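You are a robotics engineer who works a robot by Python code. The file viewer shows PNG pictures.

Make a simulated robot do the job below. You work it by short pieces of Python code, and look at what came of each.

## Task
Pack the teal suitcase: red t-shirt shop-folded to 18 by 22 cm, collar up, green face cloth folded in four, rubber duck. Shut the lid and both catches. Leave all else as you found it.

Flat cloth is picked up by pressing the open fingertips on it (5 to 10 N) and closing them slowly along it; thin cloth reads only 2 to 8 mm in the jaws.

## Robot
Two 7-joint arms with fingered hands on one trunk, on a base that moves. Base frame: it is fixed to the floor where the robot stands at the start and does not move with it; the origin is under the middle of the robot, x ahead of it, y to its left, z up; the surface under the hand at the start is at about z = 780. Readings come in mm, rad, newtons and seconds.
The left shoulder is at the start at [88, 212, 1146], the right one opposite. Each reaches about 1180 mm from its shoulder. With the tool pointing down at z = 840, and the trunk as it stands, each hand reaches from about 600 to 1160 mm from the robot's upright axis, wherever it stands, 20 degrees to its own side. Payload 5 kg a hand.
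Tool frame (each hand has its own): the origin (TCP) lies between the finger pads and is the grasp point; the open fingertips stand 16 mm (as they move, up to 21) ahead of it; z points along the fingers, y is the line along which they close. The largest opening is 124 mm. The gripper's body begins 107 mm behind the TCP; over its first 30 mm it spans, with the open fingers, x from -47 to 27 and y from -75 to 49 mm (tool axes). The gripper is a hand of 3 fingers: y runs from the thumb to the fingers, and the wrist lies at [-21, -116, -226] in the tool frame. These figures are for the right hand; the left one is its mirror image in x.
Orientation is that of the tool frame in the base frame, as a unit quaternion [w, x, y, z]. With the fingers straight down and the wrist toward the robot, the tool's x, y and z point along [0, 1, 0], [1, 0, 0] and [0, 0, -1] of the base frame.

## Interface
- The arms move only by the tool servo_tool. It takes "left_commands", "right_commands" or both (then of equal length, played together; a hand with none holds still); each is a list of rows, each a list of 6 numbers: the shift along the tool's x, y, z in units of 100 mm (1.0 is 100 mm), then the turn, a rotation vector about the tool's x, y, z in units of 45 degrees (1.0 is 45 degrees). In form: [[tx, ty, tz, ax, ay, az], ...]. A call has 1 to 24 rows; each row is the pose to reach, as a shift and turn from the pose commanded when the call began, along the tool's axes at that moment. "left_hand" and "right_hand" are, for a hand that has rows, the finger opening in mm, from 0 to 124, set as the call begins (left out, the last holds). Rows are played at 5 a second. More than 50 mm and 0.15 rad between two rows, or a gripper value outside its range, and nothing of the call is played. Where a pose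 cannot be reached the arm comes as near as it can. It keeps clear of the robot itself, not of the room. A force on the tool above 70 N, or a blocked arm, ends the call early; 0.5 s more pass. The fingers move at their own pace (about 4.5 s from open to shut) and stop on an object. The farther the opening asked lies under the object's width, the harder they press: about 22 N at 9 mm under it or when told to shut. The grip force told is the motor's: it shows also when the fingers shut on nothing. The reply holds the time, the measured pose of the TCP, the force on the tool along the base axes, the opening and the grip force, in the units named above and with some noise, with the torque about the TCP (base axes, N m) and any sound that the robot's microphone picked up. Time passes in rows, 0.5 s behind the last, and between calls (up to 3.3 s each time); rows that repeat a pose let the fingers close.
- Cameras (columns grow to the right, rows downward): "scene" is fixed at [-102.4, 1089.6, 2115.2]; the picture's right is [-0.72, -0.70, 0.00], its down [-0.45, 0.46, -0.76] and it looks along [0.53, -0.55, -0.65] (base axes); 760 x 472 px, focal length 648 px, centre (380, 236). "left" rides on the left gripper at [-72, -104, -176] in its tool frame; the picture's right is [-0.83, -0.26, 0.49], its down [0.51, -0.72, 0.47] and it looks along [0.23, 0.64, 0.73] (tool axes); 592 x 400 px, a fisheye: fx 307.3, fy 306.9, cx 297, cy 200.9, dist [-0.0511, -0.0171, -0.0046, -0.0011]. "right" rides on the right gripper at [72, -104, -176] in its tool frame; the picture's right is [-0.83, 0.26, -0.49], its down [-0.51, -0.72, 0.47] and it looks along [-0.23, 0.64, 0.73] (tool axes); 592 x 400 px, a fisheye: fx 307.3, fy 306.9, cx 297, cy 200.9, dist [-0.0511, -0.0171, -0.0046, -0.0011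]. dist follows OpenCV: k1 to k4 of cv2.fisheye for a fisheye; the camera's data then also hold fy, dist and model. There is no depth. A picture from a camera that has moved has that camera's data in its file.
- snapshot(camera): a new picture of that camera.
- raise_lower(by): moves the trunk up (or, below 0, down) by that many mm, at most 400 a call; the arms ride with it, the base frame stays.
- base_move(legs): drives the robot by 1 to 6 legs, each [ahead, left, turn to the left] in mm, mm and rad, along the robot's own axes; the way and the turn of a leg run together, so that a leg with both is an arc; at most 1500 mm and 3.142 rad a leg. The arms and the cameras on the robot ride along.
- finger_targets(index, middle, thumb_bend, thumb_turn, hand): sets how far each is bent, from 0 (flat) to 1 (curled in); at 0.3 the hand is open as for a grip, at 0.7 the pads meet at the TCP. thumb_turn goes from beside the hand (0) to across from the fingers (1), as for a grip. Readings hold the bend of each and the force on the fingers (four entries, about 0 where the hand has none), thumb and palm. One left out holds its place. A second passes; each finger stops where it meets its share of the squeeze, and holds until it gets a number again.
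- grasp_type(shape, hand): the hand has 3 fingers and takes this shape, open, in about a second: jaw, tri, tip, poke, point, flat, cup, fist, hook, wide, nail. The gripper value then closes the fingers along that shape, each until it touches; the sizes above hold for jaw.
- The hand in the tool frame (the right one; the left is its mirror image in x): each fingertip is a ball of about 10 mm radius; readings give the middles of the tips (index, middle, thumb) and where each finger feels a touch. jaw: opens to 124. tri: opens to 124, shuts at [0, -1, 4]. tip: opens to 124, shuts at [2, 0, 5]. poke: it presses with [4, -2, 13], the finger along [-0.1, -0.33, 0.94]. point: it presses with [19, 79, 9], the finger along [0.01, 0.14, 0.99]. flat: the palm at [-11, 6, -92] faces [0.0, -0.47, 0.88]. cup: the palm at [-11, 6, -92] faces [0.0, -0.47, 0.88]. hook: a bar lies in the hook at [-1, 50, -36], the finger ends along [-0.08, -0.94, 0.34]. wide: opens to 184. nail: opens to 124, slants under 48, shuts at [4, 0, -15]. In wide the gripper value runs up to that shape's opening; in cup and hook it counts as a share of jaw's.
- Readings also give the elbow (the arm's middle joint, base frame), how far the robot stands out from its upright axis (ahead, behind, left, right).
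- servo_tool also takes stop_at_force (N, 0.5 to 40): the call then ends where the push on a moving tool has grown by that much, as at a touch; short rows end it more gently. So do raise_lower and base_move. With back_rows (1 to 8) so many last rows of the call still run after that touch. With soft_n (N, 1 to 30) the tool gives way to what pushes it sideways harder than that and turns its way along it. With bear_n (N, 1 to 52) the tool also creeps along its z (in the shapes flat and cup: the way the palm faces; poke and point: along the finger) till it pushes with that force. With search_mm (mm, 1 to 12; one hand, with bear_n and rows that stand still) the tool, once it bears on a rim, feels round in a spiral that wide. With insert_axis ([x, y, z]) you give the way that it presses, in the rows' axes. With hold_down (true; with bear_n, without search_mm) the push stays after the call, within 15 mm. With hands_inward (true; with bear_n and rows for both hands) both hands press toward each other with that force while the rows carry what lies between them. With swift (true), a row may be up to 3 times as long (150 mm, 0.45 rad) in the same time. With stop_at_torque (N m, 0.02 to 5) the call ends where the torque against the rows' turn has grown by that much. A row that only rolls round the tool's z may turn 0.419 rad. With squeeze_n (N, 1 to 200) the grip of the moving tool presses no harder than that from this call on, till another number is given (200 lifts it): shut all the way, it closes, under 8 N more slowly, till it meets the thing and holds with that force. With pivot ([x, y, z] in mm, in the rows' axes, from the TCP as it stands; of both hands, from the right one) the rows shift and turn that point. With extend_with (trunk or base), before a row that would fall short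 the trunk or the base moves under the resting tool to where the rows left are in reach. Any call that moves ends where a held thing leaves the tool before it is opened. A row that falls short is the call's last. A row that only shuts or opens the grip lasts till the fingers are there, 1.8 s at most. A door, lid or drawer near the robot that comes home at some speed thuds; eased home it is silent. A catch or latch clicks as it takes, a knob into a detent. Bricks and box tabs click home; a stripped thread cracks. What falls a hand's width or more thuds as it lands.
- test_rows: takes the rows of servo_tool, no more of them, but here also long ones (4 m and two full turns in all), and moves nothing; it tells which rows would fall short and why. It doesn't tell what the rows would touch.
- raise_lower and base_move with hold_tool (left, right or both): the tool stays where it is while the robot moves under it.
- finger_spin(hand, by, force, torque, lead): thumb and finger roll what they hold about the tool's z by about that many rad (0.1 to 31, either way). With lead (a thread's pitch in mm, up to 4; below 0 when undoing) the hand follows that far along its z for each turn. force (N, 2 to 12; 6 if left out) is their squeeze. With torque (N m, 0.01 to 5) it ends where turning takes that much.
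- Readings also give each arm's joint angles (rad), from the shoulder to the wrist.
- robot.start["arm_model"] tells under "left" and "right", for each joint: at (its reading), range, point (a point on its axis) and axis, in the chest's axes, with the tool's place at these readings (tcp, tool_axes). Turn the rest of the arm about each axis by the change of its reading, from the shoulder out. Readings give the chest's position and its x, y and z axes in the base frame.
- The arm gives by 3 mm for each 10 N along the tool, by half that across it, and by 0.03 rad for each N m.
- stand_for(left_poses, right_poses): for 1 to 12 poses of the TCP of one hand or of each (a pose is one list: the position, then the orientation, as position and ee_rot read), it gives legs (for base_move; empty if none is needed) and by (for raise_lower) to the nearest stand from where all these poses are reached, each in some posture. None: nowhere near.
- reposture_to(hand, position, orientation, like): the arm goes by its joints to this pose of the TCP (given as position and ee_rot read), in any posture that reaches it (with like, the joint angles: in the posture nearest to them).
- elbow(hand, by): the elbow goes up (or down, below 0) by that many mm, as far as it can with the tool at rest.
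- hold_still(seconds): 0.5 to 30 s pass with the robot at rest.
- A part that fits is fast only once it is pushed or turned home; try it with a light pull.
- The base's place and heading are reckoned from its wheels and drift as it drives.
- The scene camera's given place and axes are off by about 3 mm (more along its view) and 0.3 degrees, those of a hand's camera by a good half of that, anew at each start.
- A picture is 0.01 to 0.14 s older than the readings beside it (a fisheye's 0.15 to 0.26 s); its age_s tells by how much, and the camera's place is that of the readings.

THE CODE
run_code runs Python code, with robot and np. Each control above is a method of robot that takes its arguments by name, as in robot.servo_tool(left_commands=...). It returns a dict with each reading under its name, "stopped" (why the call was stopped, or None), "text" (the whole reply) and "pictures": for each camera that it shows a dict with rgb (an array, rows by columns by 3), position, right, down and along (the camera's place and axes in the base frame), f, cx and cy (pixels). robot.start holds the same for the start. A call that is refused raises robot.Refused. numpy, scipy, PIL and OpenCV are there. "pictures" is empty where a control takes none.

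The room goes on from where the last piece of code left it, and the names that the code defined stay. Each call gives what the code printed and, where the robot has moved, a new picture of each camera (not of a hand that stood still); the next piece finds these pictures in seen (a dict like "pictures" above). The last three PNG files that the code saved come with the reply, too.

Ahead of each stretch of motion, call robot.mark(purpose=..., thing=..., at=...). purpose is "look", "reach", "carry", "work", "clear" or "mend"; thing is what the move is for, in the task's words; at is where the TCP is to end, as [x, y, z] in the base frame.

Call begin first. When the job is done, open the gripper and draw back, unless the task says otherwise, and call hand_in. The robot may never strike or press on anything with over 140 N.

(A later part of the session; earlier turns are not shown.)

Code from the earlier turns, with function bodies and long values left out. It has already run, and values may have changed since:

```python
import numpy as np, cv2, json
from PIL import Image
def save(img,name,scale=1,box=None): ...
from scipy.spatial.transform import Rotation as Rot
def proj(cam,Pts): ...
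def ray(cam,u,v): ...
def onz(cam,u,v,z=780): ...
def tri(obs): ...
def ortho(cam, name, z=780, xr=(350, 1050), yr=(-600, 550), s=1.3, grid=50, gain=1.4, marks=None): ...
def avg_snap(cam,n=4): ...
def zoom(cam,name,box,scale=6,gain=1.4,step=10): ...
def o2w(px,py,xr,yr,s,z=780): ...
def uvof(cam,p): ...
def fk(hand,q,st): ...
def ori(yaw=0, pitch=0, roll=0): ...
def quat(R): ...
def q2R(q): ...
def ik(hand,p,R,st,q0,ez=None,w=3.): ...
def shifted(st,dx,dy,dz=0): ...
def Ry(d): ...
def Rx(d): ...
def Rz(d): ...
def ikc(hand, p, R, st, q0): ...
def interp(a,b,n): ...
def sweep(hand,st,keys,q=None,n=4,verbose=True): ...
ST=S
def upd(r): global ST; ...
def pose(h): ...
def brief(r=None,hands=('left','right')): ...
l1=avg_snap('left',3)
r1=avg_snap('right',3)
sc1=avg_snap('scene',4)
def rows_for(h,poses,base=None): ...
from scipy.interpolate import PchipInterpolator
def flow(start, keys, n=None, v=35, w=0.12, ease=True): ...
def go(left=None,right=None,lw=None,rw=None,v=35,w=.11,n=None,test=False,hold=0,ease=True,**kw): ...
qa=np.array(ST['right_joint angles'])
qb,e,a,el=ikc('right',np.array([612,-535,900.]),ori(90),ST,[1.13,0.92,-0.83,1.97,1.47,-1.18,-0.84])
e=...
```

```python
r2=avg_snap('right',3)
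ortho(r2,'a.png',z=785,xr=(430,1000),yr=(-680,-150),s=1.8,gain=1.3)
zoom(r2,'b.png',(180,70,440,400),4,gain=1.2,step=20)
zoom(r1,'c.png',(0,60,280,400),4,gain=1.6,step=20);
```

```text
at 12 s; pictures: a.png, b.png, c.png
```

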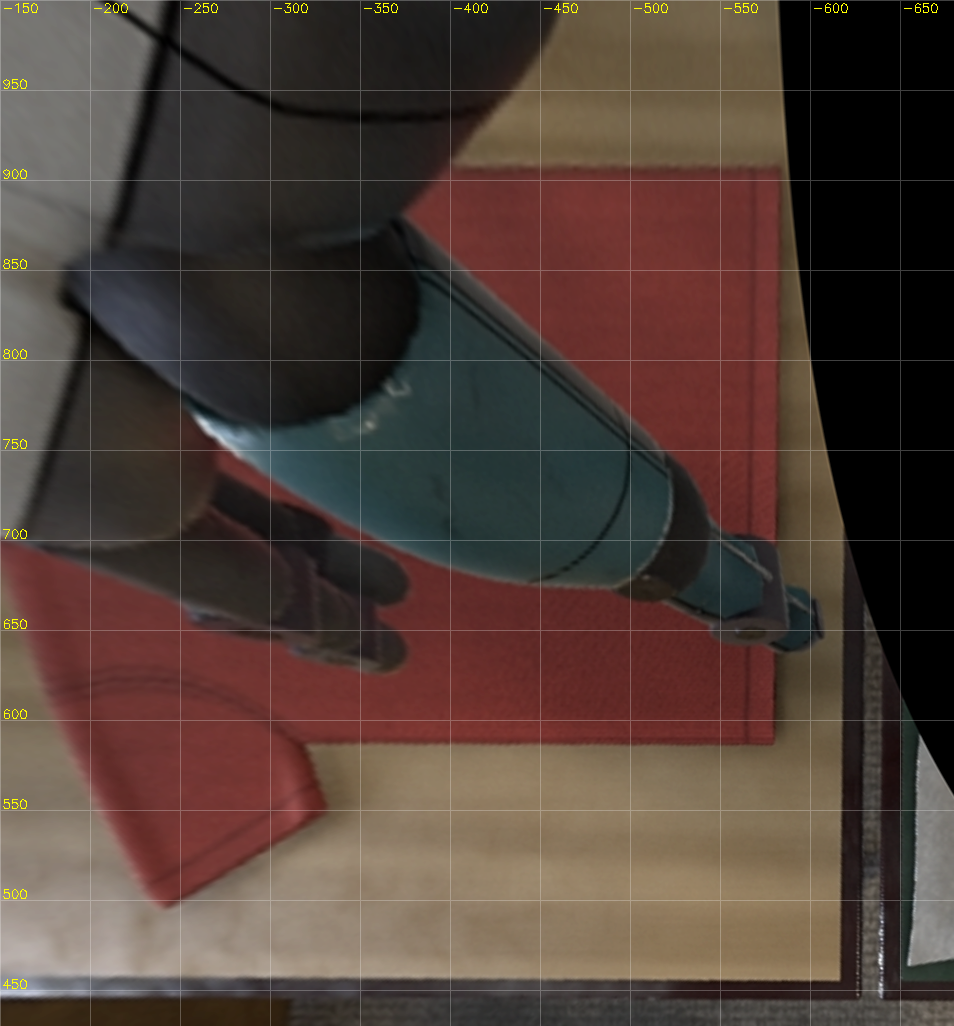

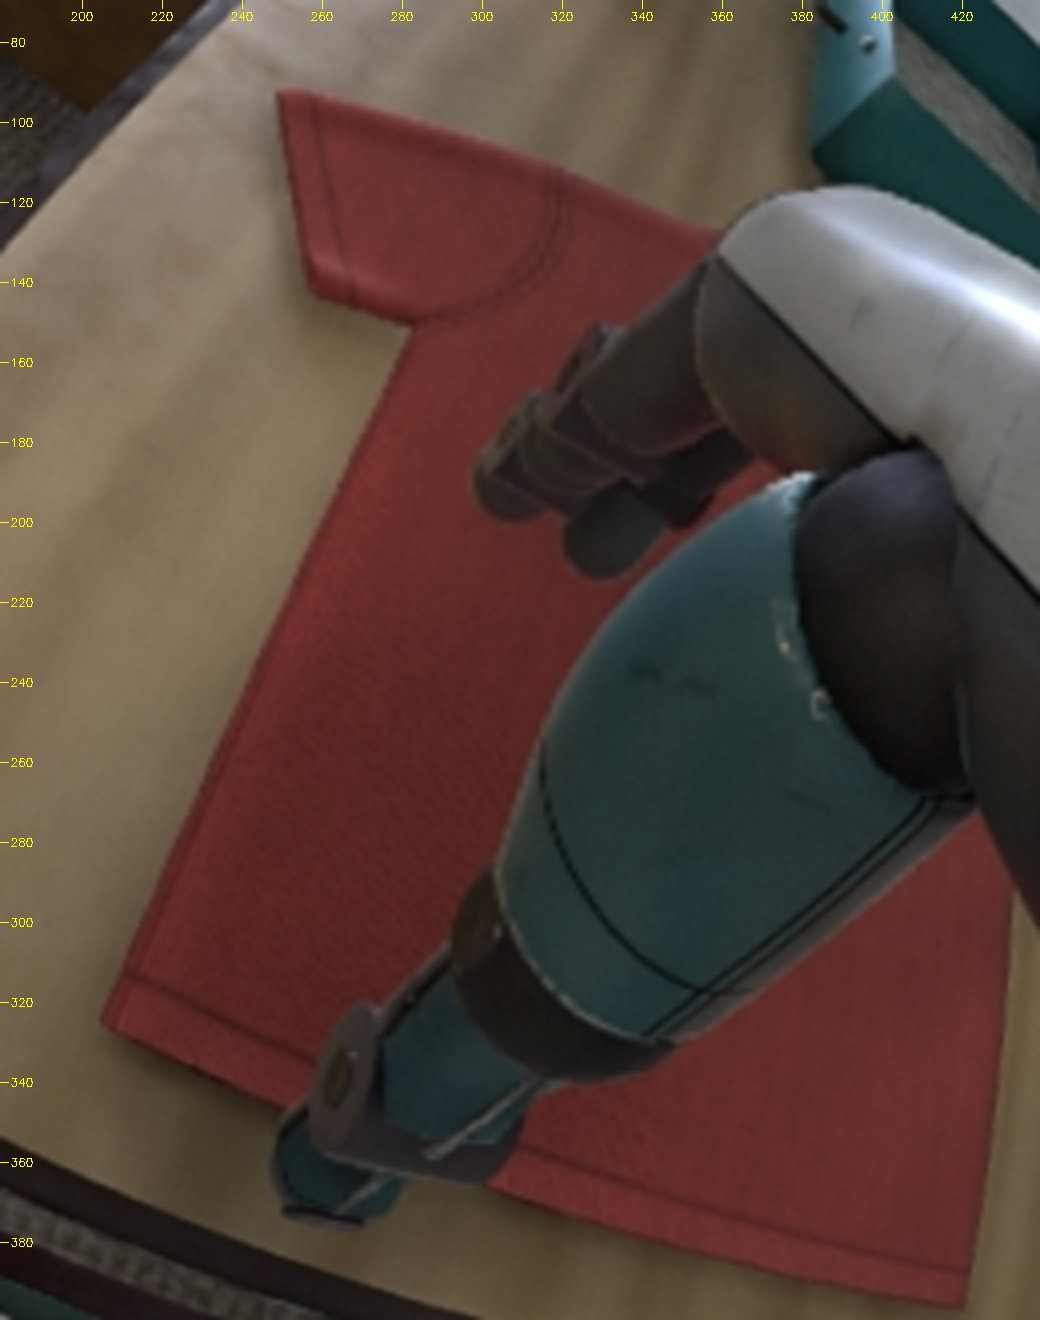

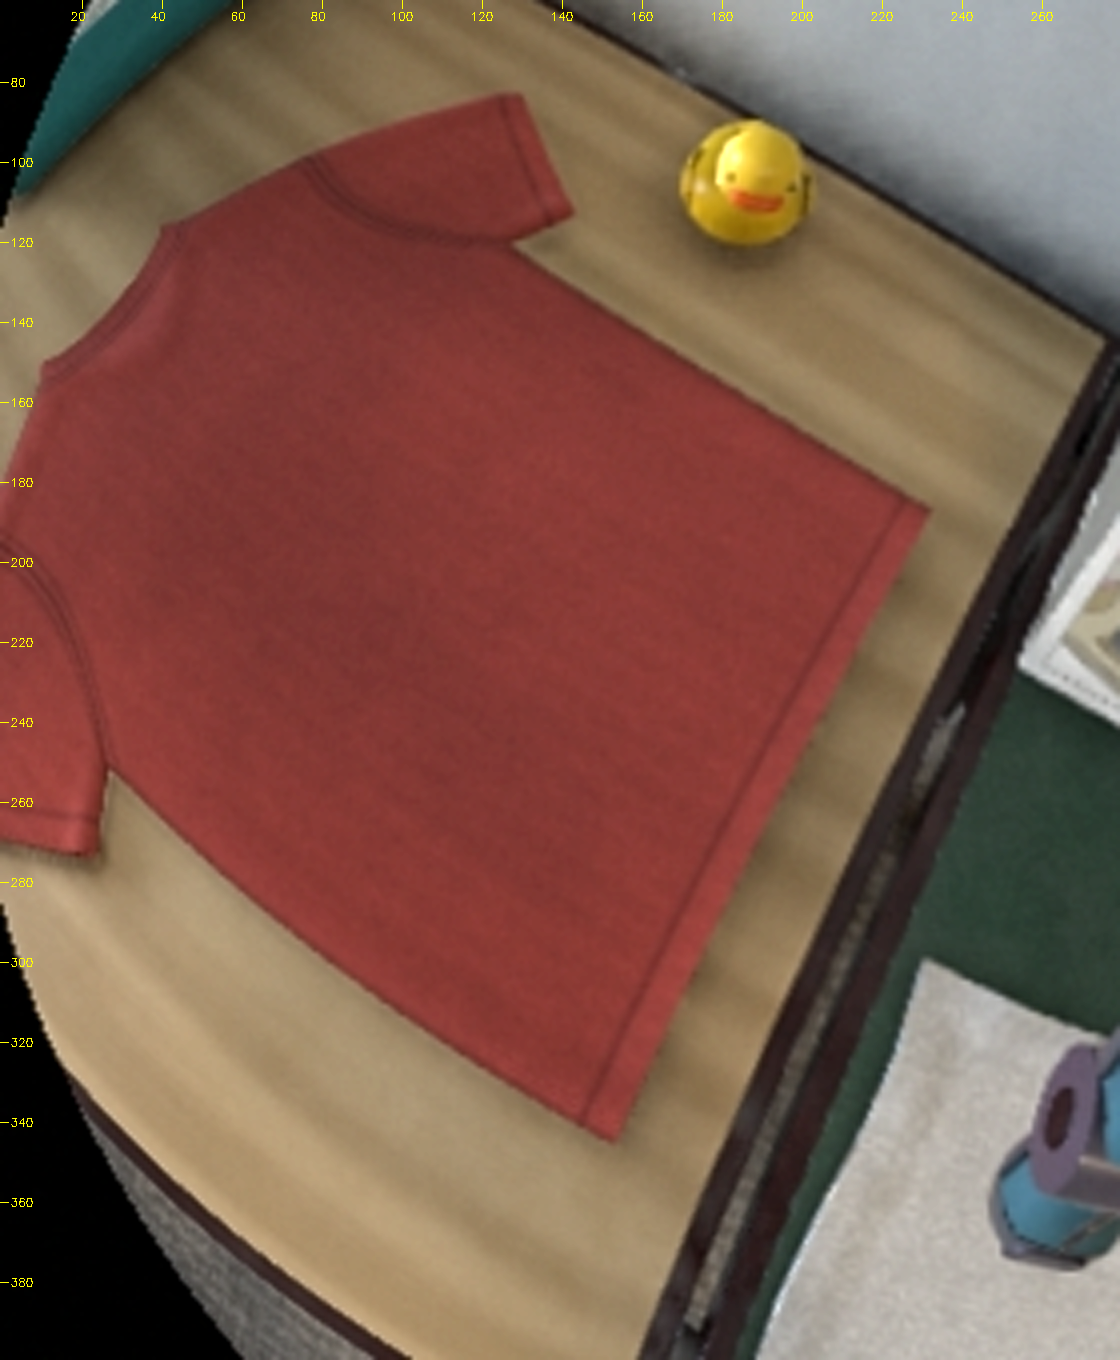

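```python
robot.mark(purpose='reach',thing='red t-shirt',at=[548,-255,832])
r=go(left=[((590,-220,930),ori()),((548,-255,832),ori())],right=[((604,-537,832),ori(90))],lw=45,rw=45,v=30)
print(r['left_fingertips'],r['right_fingertips'])
def tips(h):
    p,R=pose(h); return np.array([p+R@np.array(t) for t in ST[h+'_fingertips']])
print(tips('left'),tips('right'))
```

```text
t 16.1 stopped None base [34.0, -362.7, 0.004]
  left [548.6, -255.6, 832.3] z [ 0. -0. -1.] y [ 1.  0. -0.] F [-0.1, 0.0, 0.0] w 45.8 g 0.0 elb [224.1, 119.9, 890.0] q [ 0.7   0.65 -0.73  2.4   0.18 -1.67  0.94]
  right [604.2, -537.2, 831.9] z [-0.  0. -1.] y [0. 1. 0.] F [-0.3, 0.2, 0.1] w 45.4 g 0.2 elb [292.9, -945.0, 1031.2] q [ 1.04  0.94 -0.82  1.96  1.53 -1.22 -0.84]
[[-7.8, 32.9, 5.5], [14.8, 32.9, 5.0], [0.0, -32.3, 3.9]] [[7.8, 31.3, 4.3], [-14.9, 32.9, 4.4], [0.1, -32.9, 2.8]]
[[ 581.51 -263.37  826.82]
 [ 581.48 -240.77  827.26]
 [ 516.3  -255.66  828.4 ]] [[ 596.45 -505.88  827.68]
 [ 619.16 -504.32  827.54]
 [ 604.03 -570.09  829.03]]
at 16 s; pictures: scene, right, left
```

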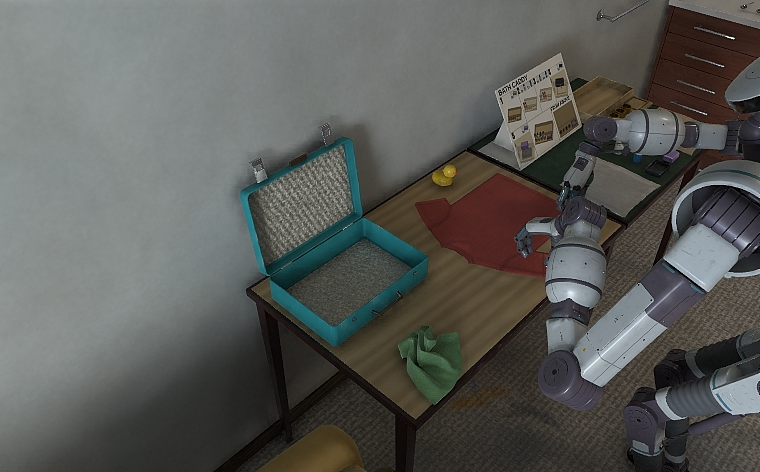

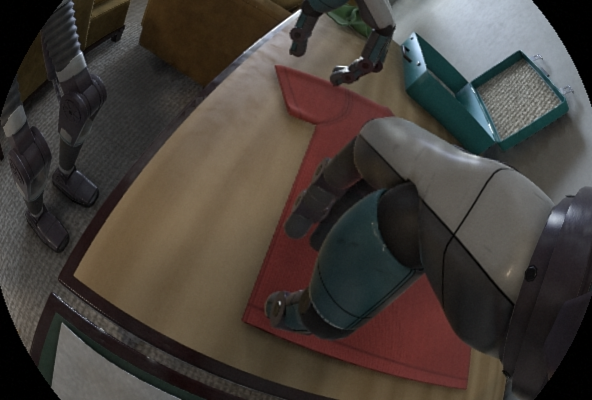

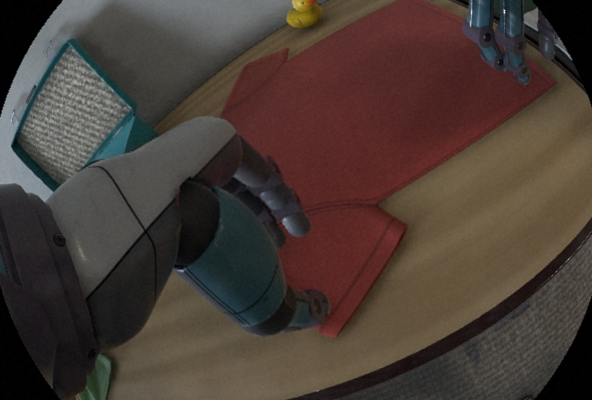

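```python
r3=avg_snap('right',3);l3=avg_snap('left',3)
print('hemN',tri([(r2,205,325),(r3,242,320.5)]),onz(r3,242,320.5,783))
print('hemF',tri([(r2,420.5,396),(r3,467,388.5)]))
print('cuff',tri([(r2,249,92),(r3,275,65.5)]))
ortho(r3,'a.png',z=783,xr=(450,950),yr=(-660,-150),s=1.8,gain=1.3,marks=list(tips('right'))+list(tips('left')))
ortho(l3,'b.png',z=783,xr=(450,950),yr=(-660,-150),s=1.8,gain=1.5,marks=list(tips('right'))+list(tips('left')))
def over(cam,name,pts,box=None,scale=2.5,gain=1.4):
    box=box or (0,0,cam['rgb'].shape[1],cam['rgb'].shape[0])
    im=zoom(cam,None,box,scale,gain,step=20)
    for p in pts:
        u,v=proj(cam,np.array(p,float)); cv2.circle(im,(int((u-box[0]+.5)*scale),int((v-box[1]+.5)*scale)),4,(0,255,255),1)
    if name: Image.fromarray(im).save(name)
    return im
a=over(r3,None,list(tips('right'))+list(tips('left')),(220,0,420,400),3)
b=over(l3,None,list(tips('right'))+list(tips('left')),(240,0,570,400),3)
Image.fromarray(np.hstack([a,b])).save('c.png')
```

```text
hemN (array([ 581.2, -588.6,  823.3]), array([1.6, 1.6])) [ 593.18 -578.76  783.  ]
hemF (array([ 865.1, -588.8,  818. ]), array([0.1, 0.1]))
cuff (array([ 497.4, -234.5,  779.8]), array([3., 3.]))
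at 16 s; pictures: a.png, b.png, c.png
```

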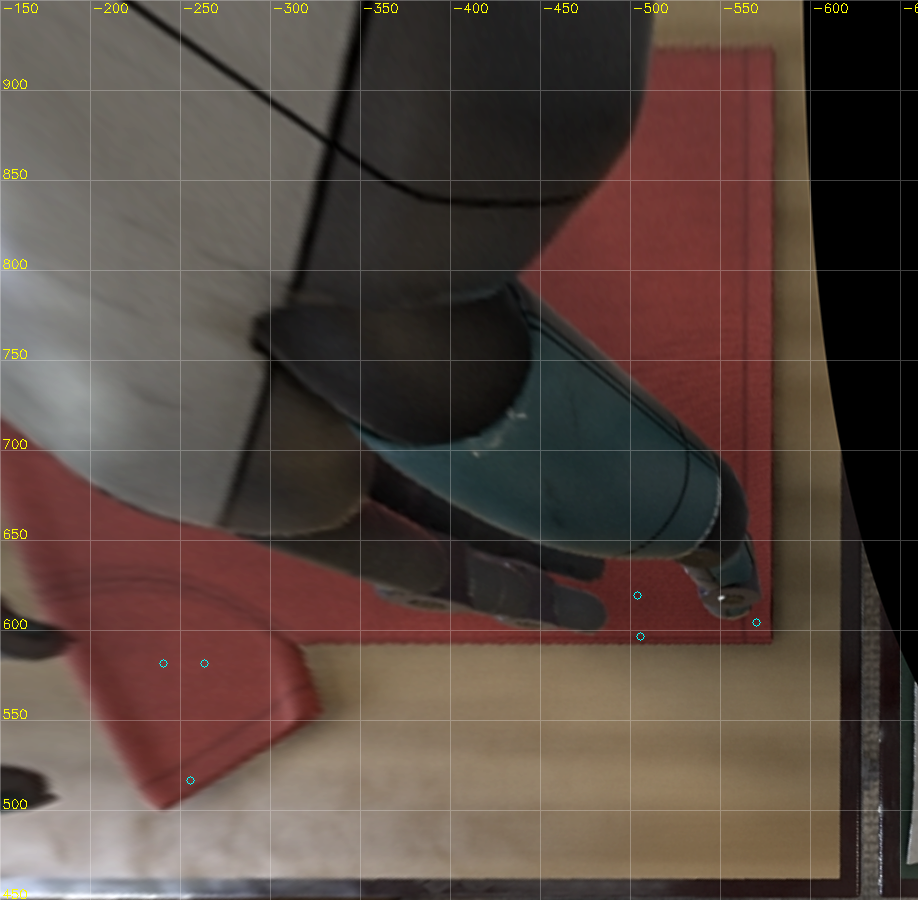

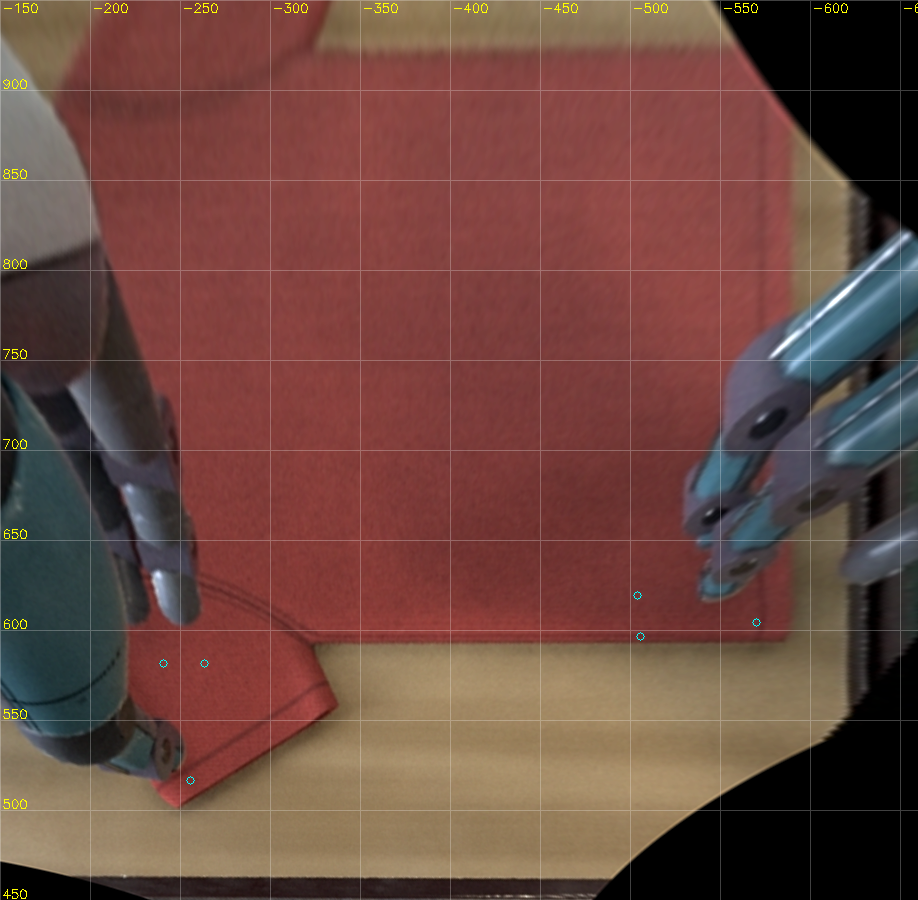

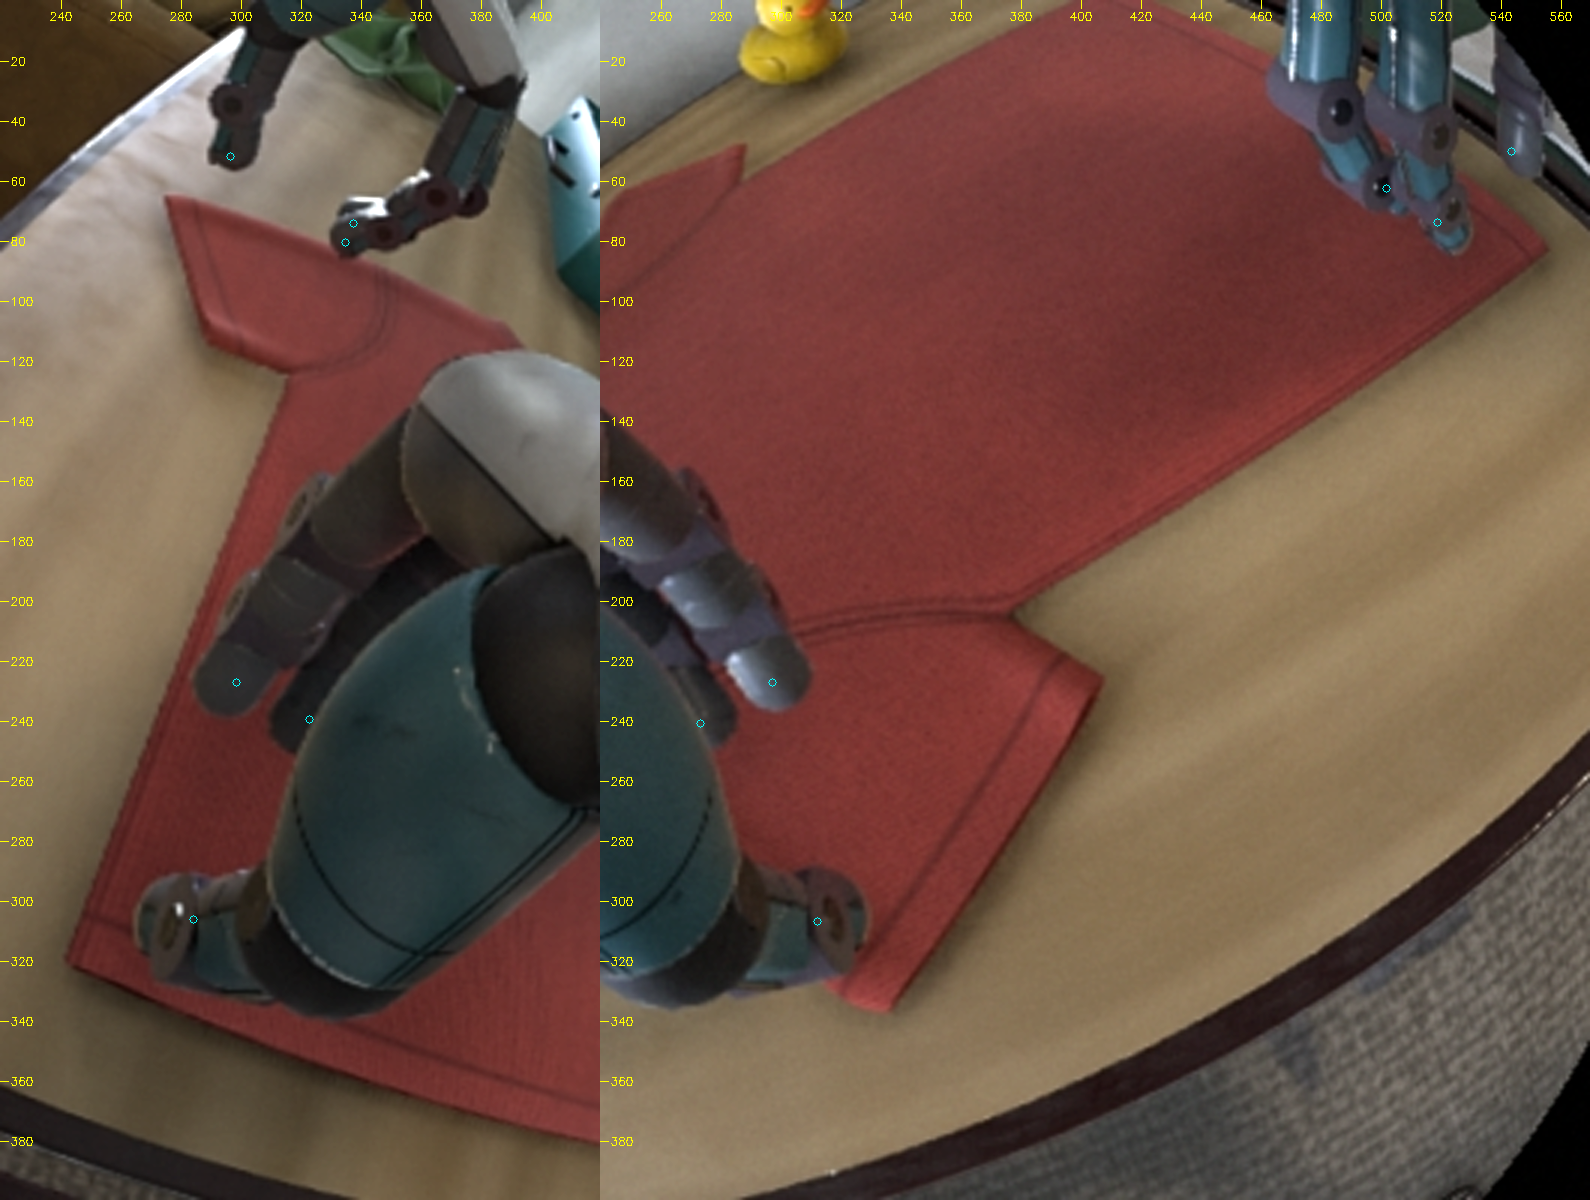

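```python
robot.mark(purpose='reach',thing='red t-shirt',at=[550,-254,798])
r=go(left=[((550,-254,806),ori())],right=[((607,-537,806),ori(90))],n=4,stop_at_force=5)
Z6=[0.]*6
r=upd(robot.servo_tool(left_commands=[Z6]*7,right_commands=[Z6]*7,bear_n=7)); brief(r); print(r['text'])
```

```text
t 17.6 stopped None base [34.0, -362.7, 0.004]
  left [549.7, -254.6, 806.1] z [ 0. -0. -1.] y [ 1.  0. -0.] F [0.2, 0.5, -0.1] w 45.8 g 0.0 elb [211.9, 123.9, 890.9] q [ 0.66  0.66 -0.74  2.36  0.14 -1.6   0.95]
  right [607.5, -537.1, 805.9] z [ 0.   -0.01 -1.  ] y [-0.01  1.   -0.01] F [-0.1, -0.3, 0.0] w 45.4 g 0.0 elb [291.9, -939.0, 1021.9] q [ 1.02  0.92 -0.84  1.92  1.51 -1.2  -0.88]
t 19.5 stopped None base [34.0, -362.7, 0.004]
  left [549.4, -254.2, 797.0] z [ 0.  0. -1.] y [1. 0. 0.] F [0.9, -0.2, 7.0] w 45.8 g 0.0 elb [207.1, 123.9, 889.0] q [ 0.65  0.66 -0.75  2.34  0.13 -1.58  0.95]
  right [607.0, -537.0, 798.7] z [ 0.01 -0.   -1.  ] y [-0.01  1.   -0.  ] F [0.1, -0.2, 7.9] w 45.8 g 0.0 elb [289.8, -938.1, 1019.1] q [ 1.01  0.92 -0.84  1.92  1.5  -1.19 -0.89]
time_s: 19.5
left_position: [549.4, -254.2, 797.0]
left_ee_rot: [0.001, 0.707, 0.708, 0.001]
left_wrist_force: [0.9, -0.2, 7.0]
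left_mean force: [0.39, -0.15, 3.96]
left_ft_torque: [-0.1, -0.03, -0.04]
left_width: 45.8
left_gripper_force: 0.0
left_shape: jaw
left_bend: [0.55, 0.56, 0.55, 1.0]
left_finger forces: [0.1, 0.0, 0.0, 0.1, 0.1, 0.0]
left_fingertips: [[-7.8, 32.9, 5.5], [15.7, 32.0, 4.7], [0.0, -32.3, 3.9]]
left_joint angles: [0.653, 0.661, -0.75, 2.344, 0.127, -1.583, 0.951]
left_elbow: [207.1, 123.9, 889.0]
right_position: [607.0, -537.0, 798.7]
right_ee_rot: [0.004, -0.004, 1.0, -0.002]
right_wrist_force: [0.1, -0.2, 7.9]
right_mean force: [0.13, -0.13, 4.36]
right_ft_torque: [-0.01, -0.03, 0.0]
right_width: 45.8
right_gripper_force: 0.0
right_shape: jaw
right_bend: [0.56, 0.56, 0.55, 1.0]
right_finger forces: [0.0, 0.1, 0.1, 0.0, 0.1, 0.0]
right_fingertips: [[8.5, 32.3, 5.3], [-15.0, 32.2, 5.5], [0.1, -32.9, 2.8]]
right_joint angles: [1.014, 0.916, -0.838, 1.916, 1.503, -1.187, -0.892]
right_elbow: [289.8, -938.1, 1019.1]
left joints allow a turn about the tool's z of: [4.538, -1.571]
right joints allow a turn about the tool's z of: [3.316, -2.793]
trunk travel left (down, up): [-458.0, 105.0]
robot x, y, heading: [34.0, -362.7, 0.004]
stands out: [660.0, 260.0, 580.0, 670.0]
chest position: [77.8, -363.1, 1274.9]
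chest axes: [[0.9082, 0.0021, -0.4184], [-0.0023, 1.0, 0.0], [0.4184, 0.001, 0.9082]]
at 20 s; pictures: scene, right, left
```

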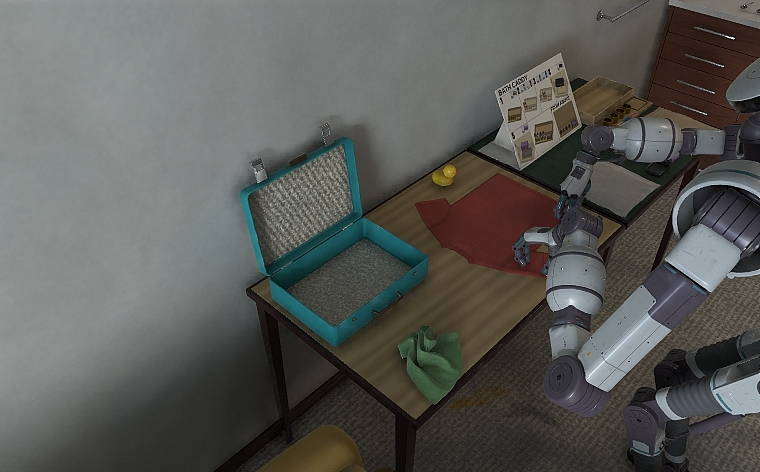

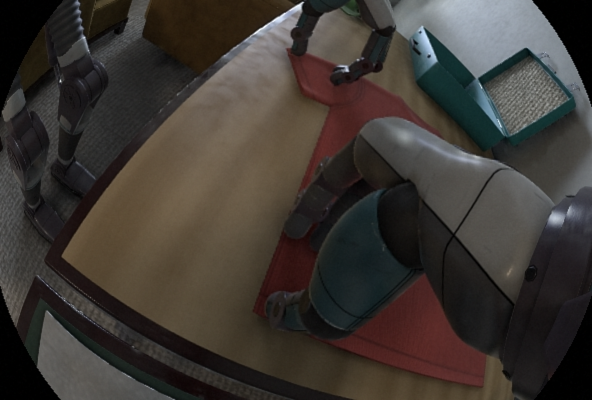

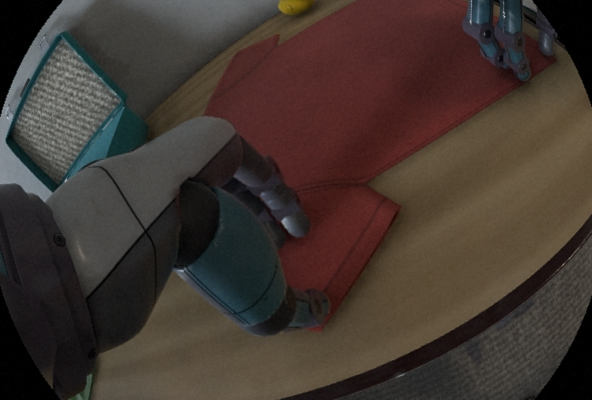

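```python
robot.mark(purpose='work',thing='red t-shirt',at=[569,-254,797])
def pinch_rows(shift,tilt,n=8,hold=3,dz=0):
    return [[0,shift/100*min(1,(i+1)/n),dz/100*min(1,(i+1)/n),-tilt/45*min(1,(i+1)/2),0,0] for i in range(n+hold)]
r=upd(robot.servo_tool(left_commands=pinch_rows(19,1.2),right_commands=pinch_rows(19,2.0),left_hand=0,right_hand=0,bear_n=7)); brief(r); print(r['left_fingertips'],r['right_fingertips'],r['left_finger forces'],r['right_finger forces'])
```

```text
t 22.0 stopped None base [34.0, -362.6, 0.004]
  left [567.7, -253.5, 796.9] z [ 0.02  0.   -1.  ] y [1.   0.   0.02] F [-0.5, -0.7, 5.5] w 0.0 g 22.3 elb [216.0, 120.0, 889.2] q [ 0.67  0.65 -0.74  2.31  0.13 -1.57  0.94]
  right [605.7, -518.4, 800.0] z [ 0.    0.03 -1.  ] y [-0.01  1.    0.03] F [-1.3, 0.7, 5.5] w 0.0 g 21.8 elb [292.9, -931.2, 1011.0] q [ 1.01  0.89 -0.84  1.92  1.51 -1.18 -0.88]
[[-6.5, 2.1, 5.4], [15.5, 4.4, 5.1], [1.0, -10.3, 3.1]] [[5.2, 2.6, 3.7], [-15.8, 2.2, 4.5], [-2.6, -13.5, 3.9]] [0.0, 0.1, 0.0, 0.0, 0.0, 0.0] [0.0, 0.0, 0.0, 0.1, 0.1, 0.0]
at 22 s; pictures: scene, right, left
```

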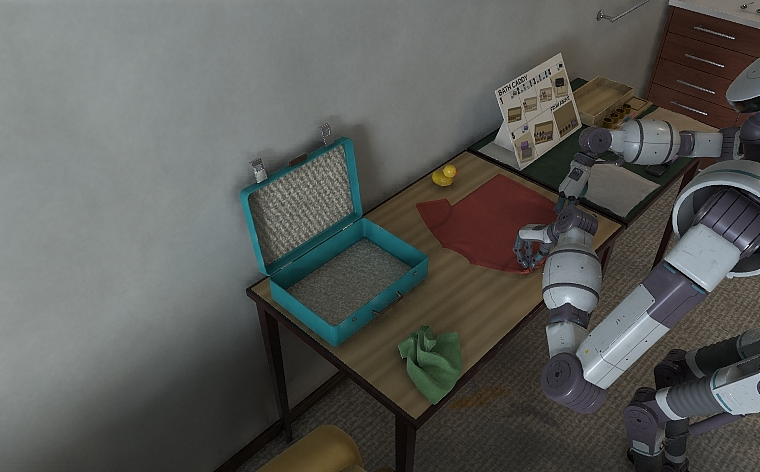

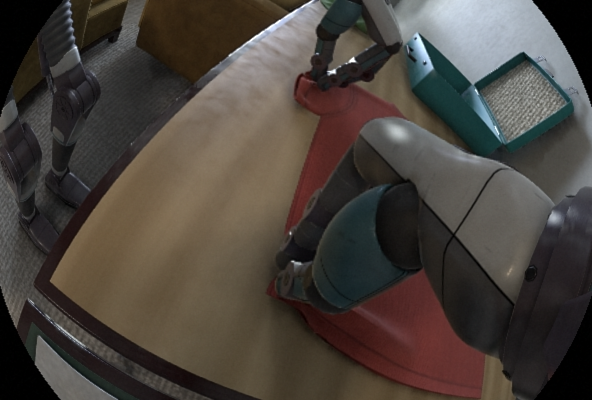

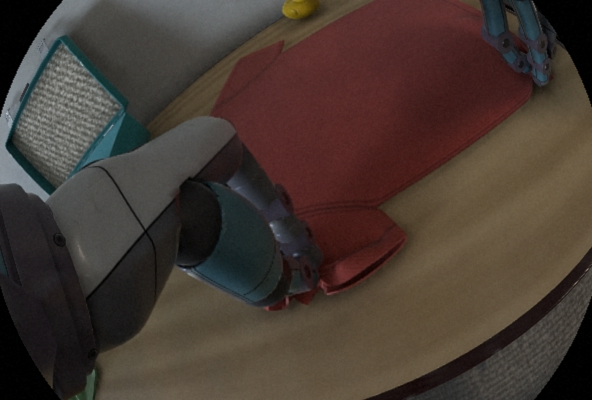

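```python
a=zoom(seen['right'],None,(240,40,400,380),3.5,1.6,20); b=zoom(seen['left'],None,(220,0,580,340),3.5,1.6,20)
Image.fromarray(np.hstack([a,b])).save('a.png')
ortho(seen['right'],'b.png',z=783,xr=(450,950),yr=(-660,-150),s=1.8,gain=1.3,marks=list(tips('right'))+list(tips('left')))
ortho(seen['left'],'c.png',z=783,xr=(450,1050),yr=(-660,-150),s=1.6,gain=1.5,marks=list(tips('right'))+list(tips('left')));
```

```text
at 22 s; pictures: a.png, b.png, c.png
```

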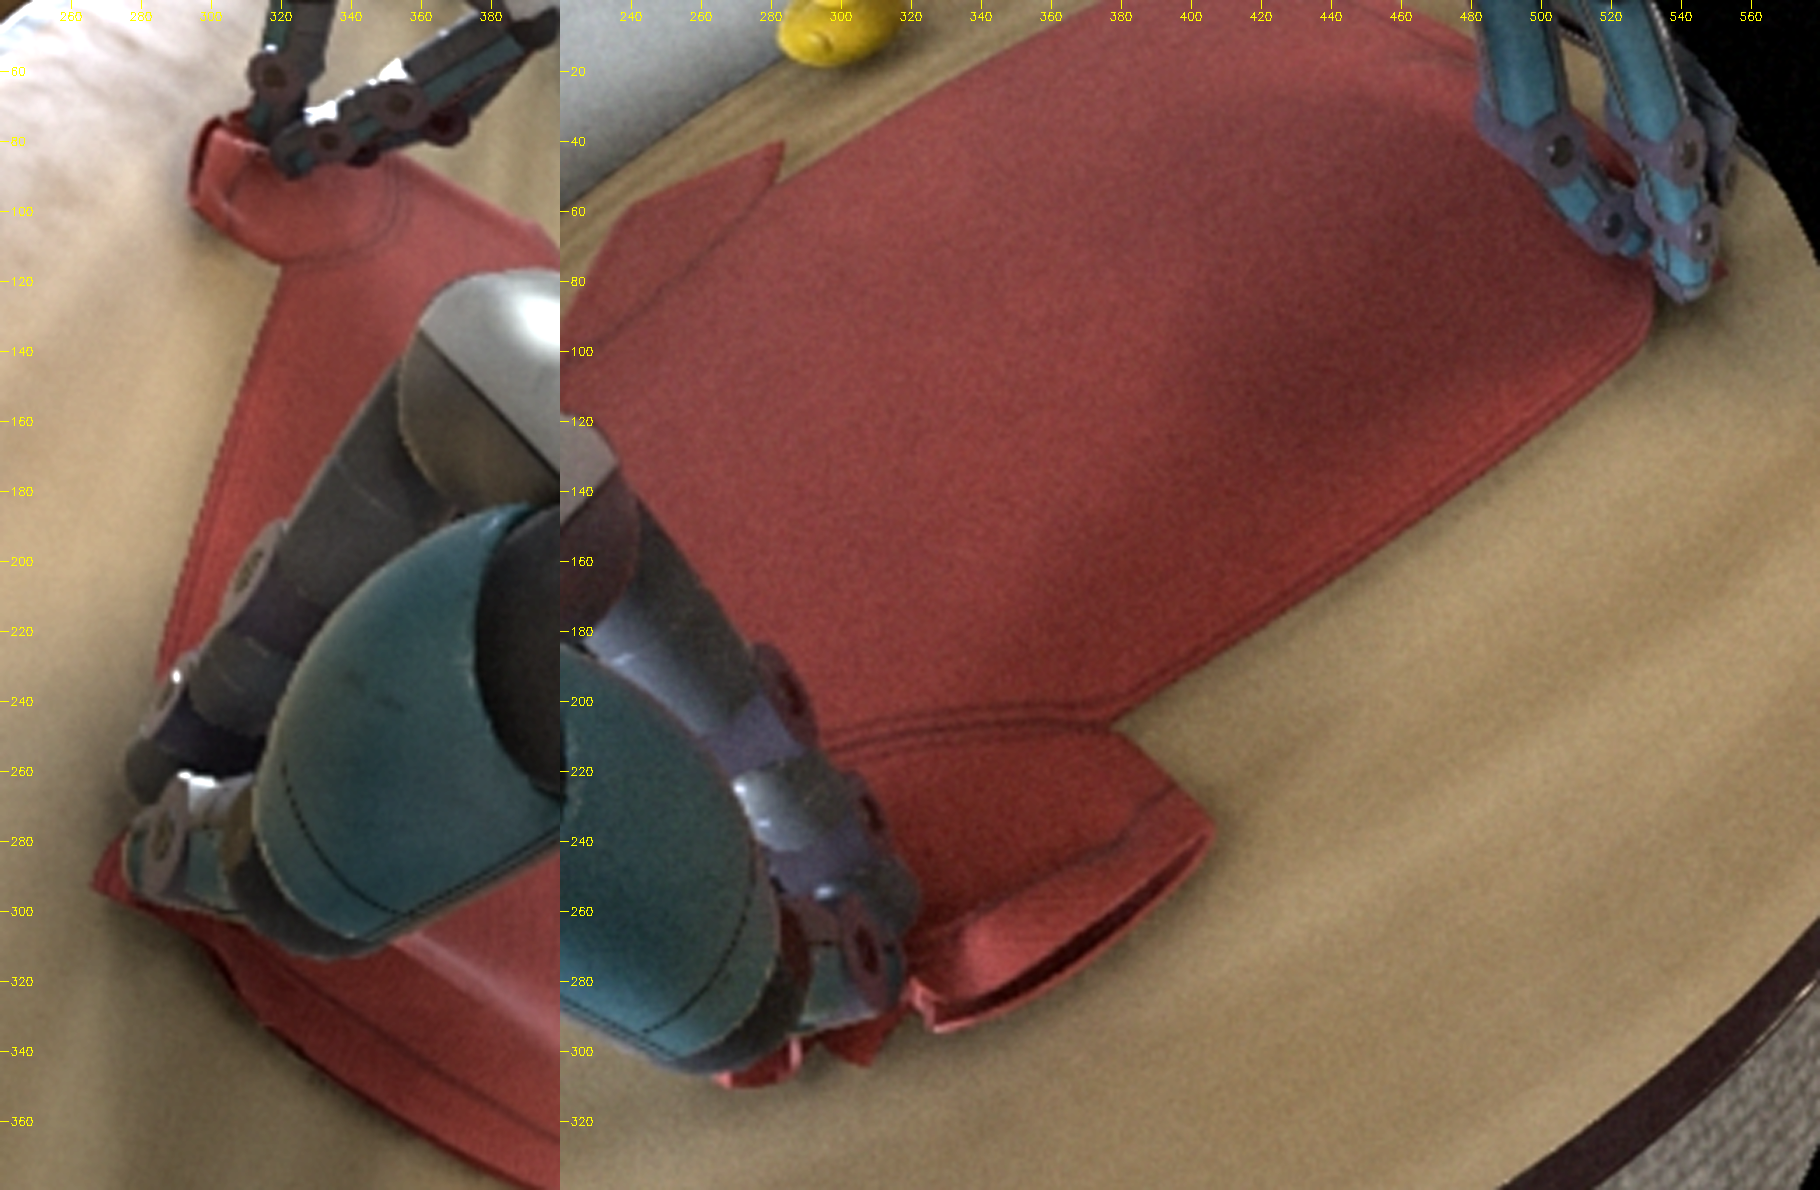

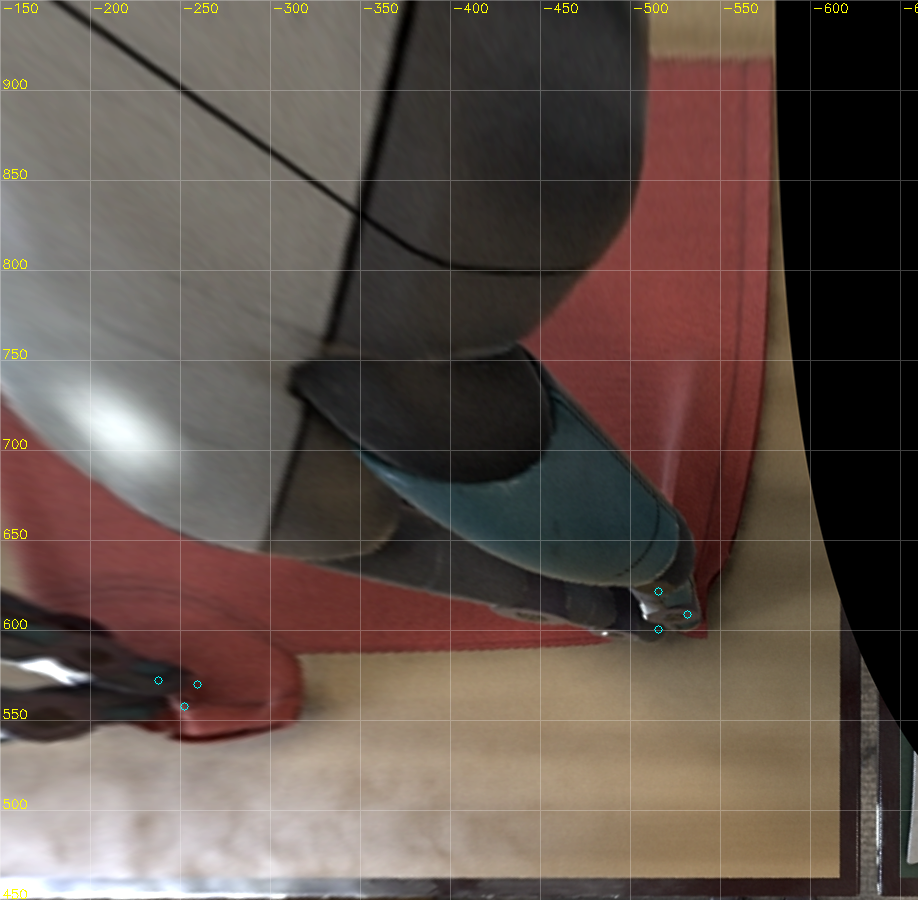

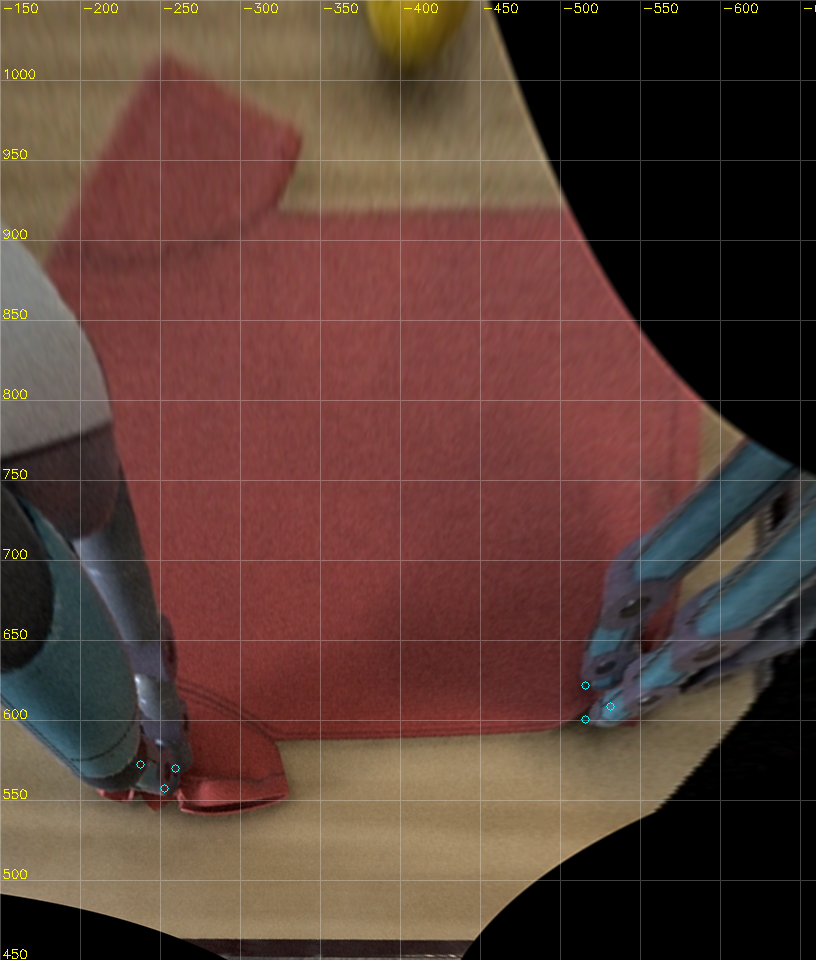

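```python
robot.mark(purpose='work',thing='red t-shirt',at=[655,-254,885])
r=go(left=[((585,-254,842),Ry(3)@ori()),((620,-254,874),Ry(8)@ori()),((655,-254,885),Ry(14)@ori())],
     right=[((614,-520,824),Ry(8)@ori(90)),((632,-522,842),Ry(18)@ori(90)),((655,-524,849),Ry(30)@ori(90))],n=10)
def two(name='a.png',g=1.5,s=2):
    Image.fromarray(np.hstack([zoom(seen[h],None,b,s,g,40) for h,b in(('left',(180,0,592,400)),('right',(40,0,500,400)))])).save(name)
```

```text
t 25.6 stopped None base [34.0, -362.7, 0.004]
  left [655.4, -253.9, 881.2] z [-0.24  0.   -0.97] y [ 0.97 -0.   -0.24] F [-0.2, 0.1, -0.6] w 0.0 g 21.8 elb [343.9, 63.9, 917.0] q [ 0.98  0.51 -0.63  2.09  0.52 -1.86  0.79]
  right [656.2, -524.3, 845.5] z [-0.5   0.   -0.87] y [ 0.01  1.   -0.  ] F [0.2, 0.4, -0.2] w 0.0 g 21.9 elb [398.1, -853.0, 1017.3] q [ 1.25  0.68 -0.88  1.47  1.8  -1.63 -0.76]
at 26 s; pictures: scene, right, left
```

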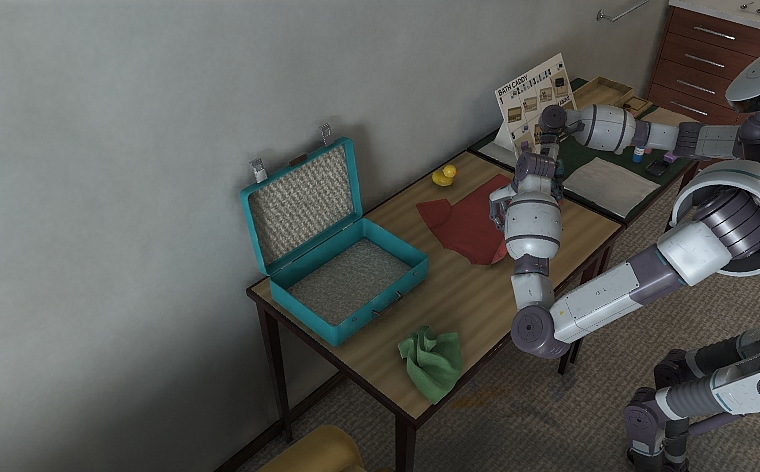

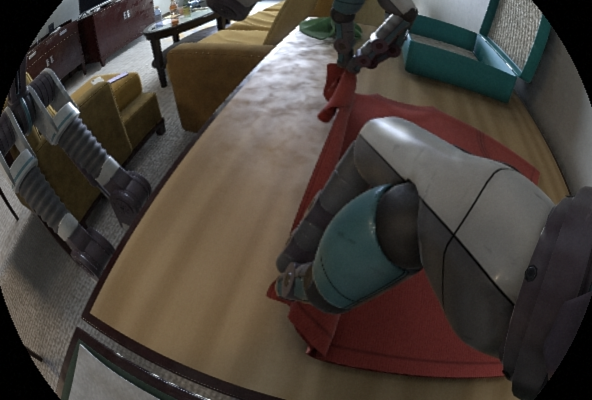

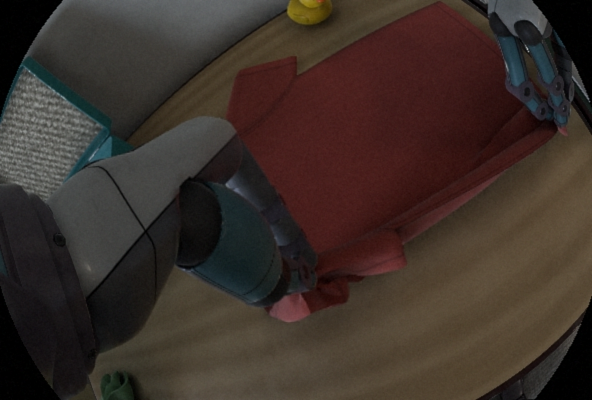

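```python
two('a.png',1.5,2.2)
ortho(seen['right'],'b.png',z=783,xr=(500,1000),yr=(-660,-100),s=1.6,gain=1.3,marks=list(tips('right'))+list(tips('left')))
ortho(seen['left'],'c.png',z=783,xr=(500,1050),yr=(-660,-100),s=1.6,gain=1.5,marks=list(tips('right'))+list(tips('left')));
go(left=[((715,-254,868),Ry(22)@ori()),((760,-254,822),Ry(30)@ori())],right=[((695,-528,838),Ry(40)@ori(90)),((722,-532,812),Ry(50)@ori(90))],test=True)
```

```text
5 every row is in reach
left fingertips at the last pose, as now bent (base frame): [[762.0, -263.0, 816.0], [762.0, -239.0, 818.0], [752.0, -253.0, 824.0]]
right fingertips at the last pose, as now bent (base frame): [[716.0, -531.0, 814.0], [728.0, -530.0, 796.0], [720.0, -546.0, 806.0]]
at 29 s; pictures: scene, a.png, b.png, c.png
```

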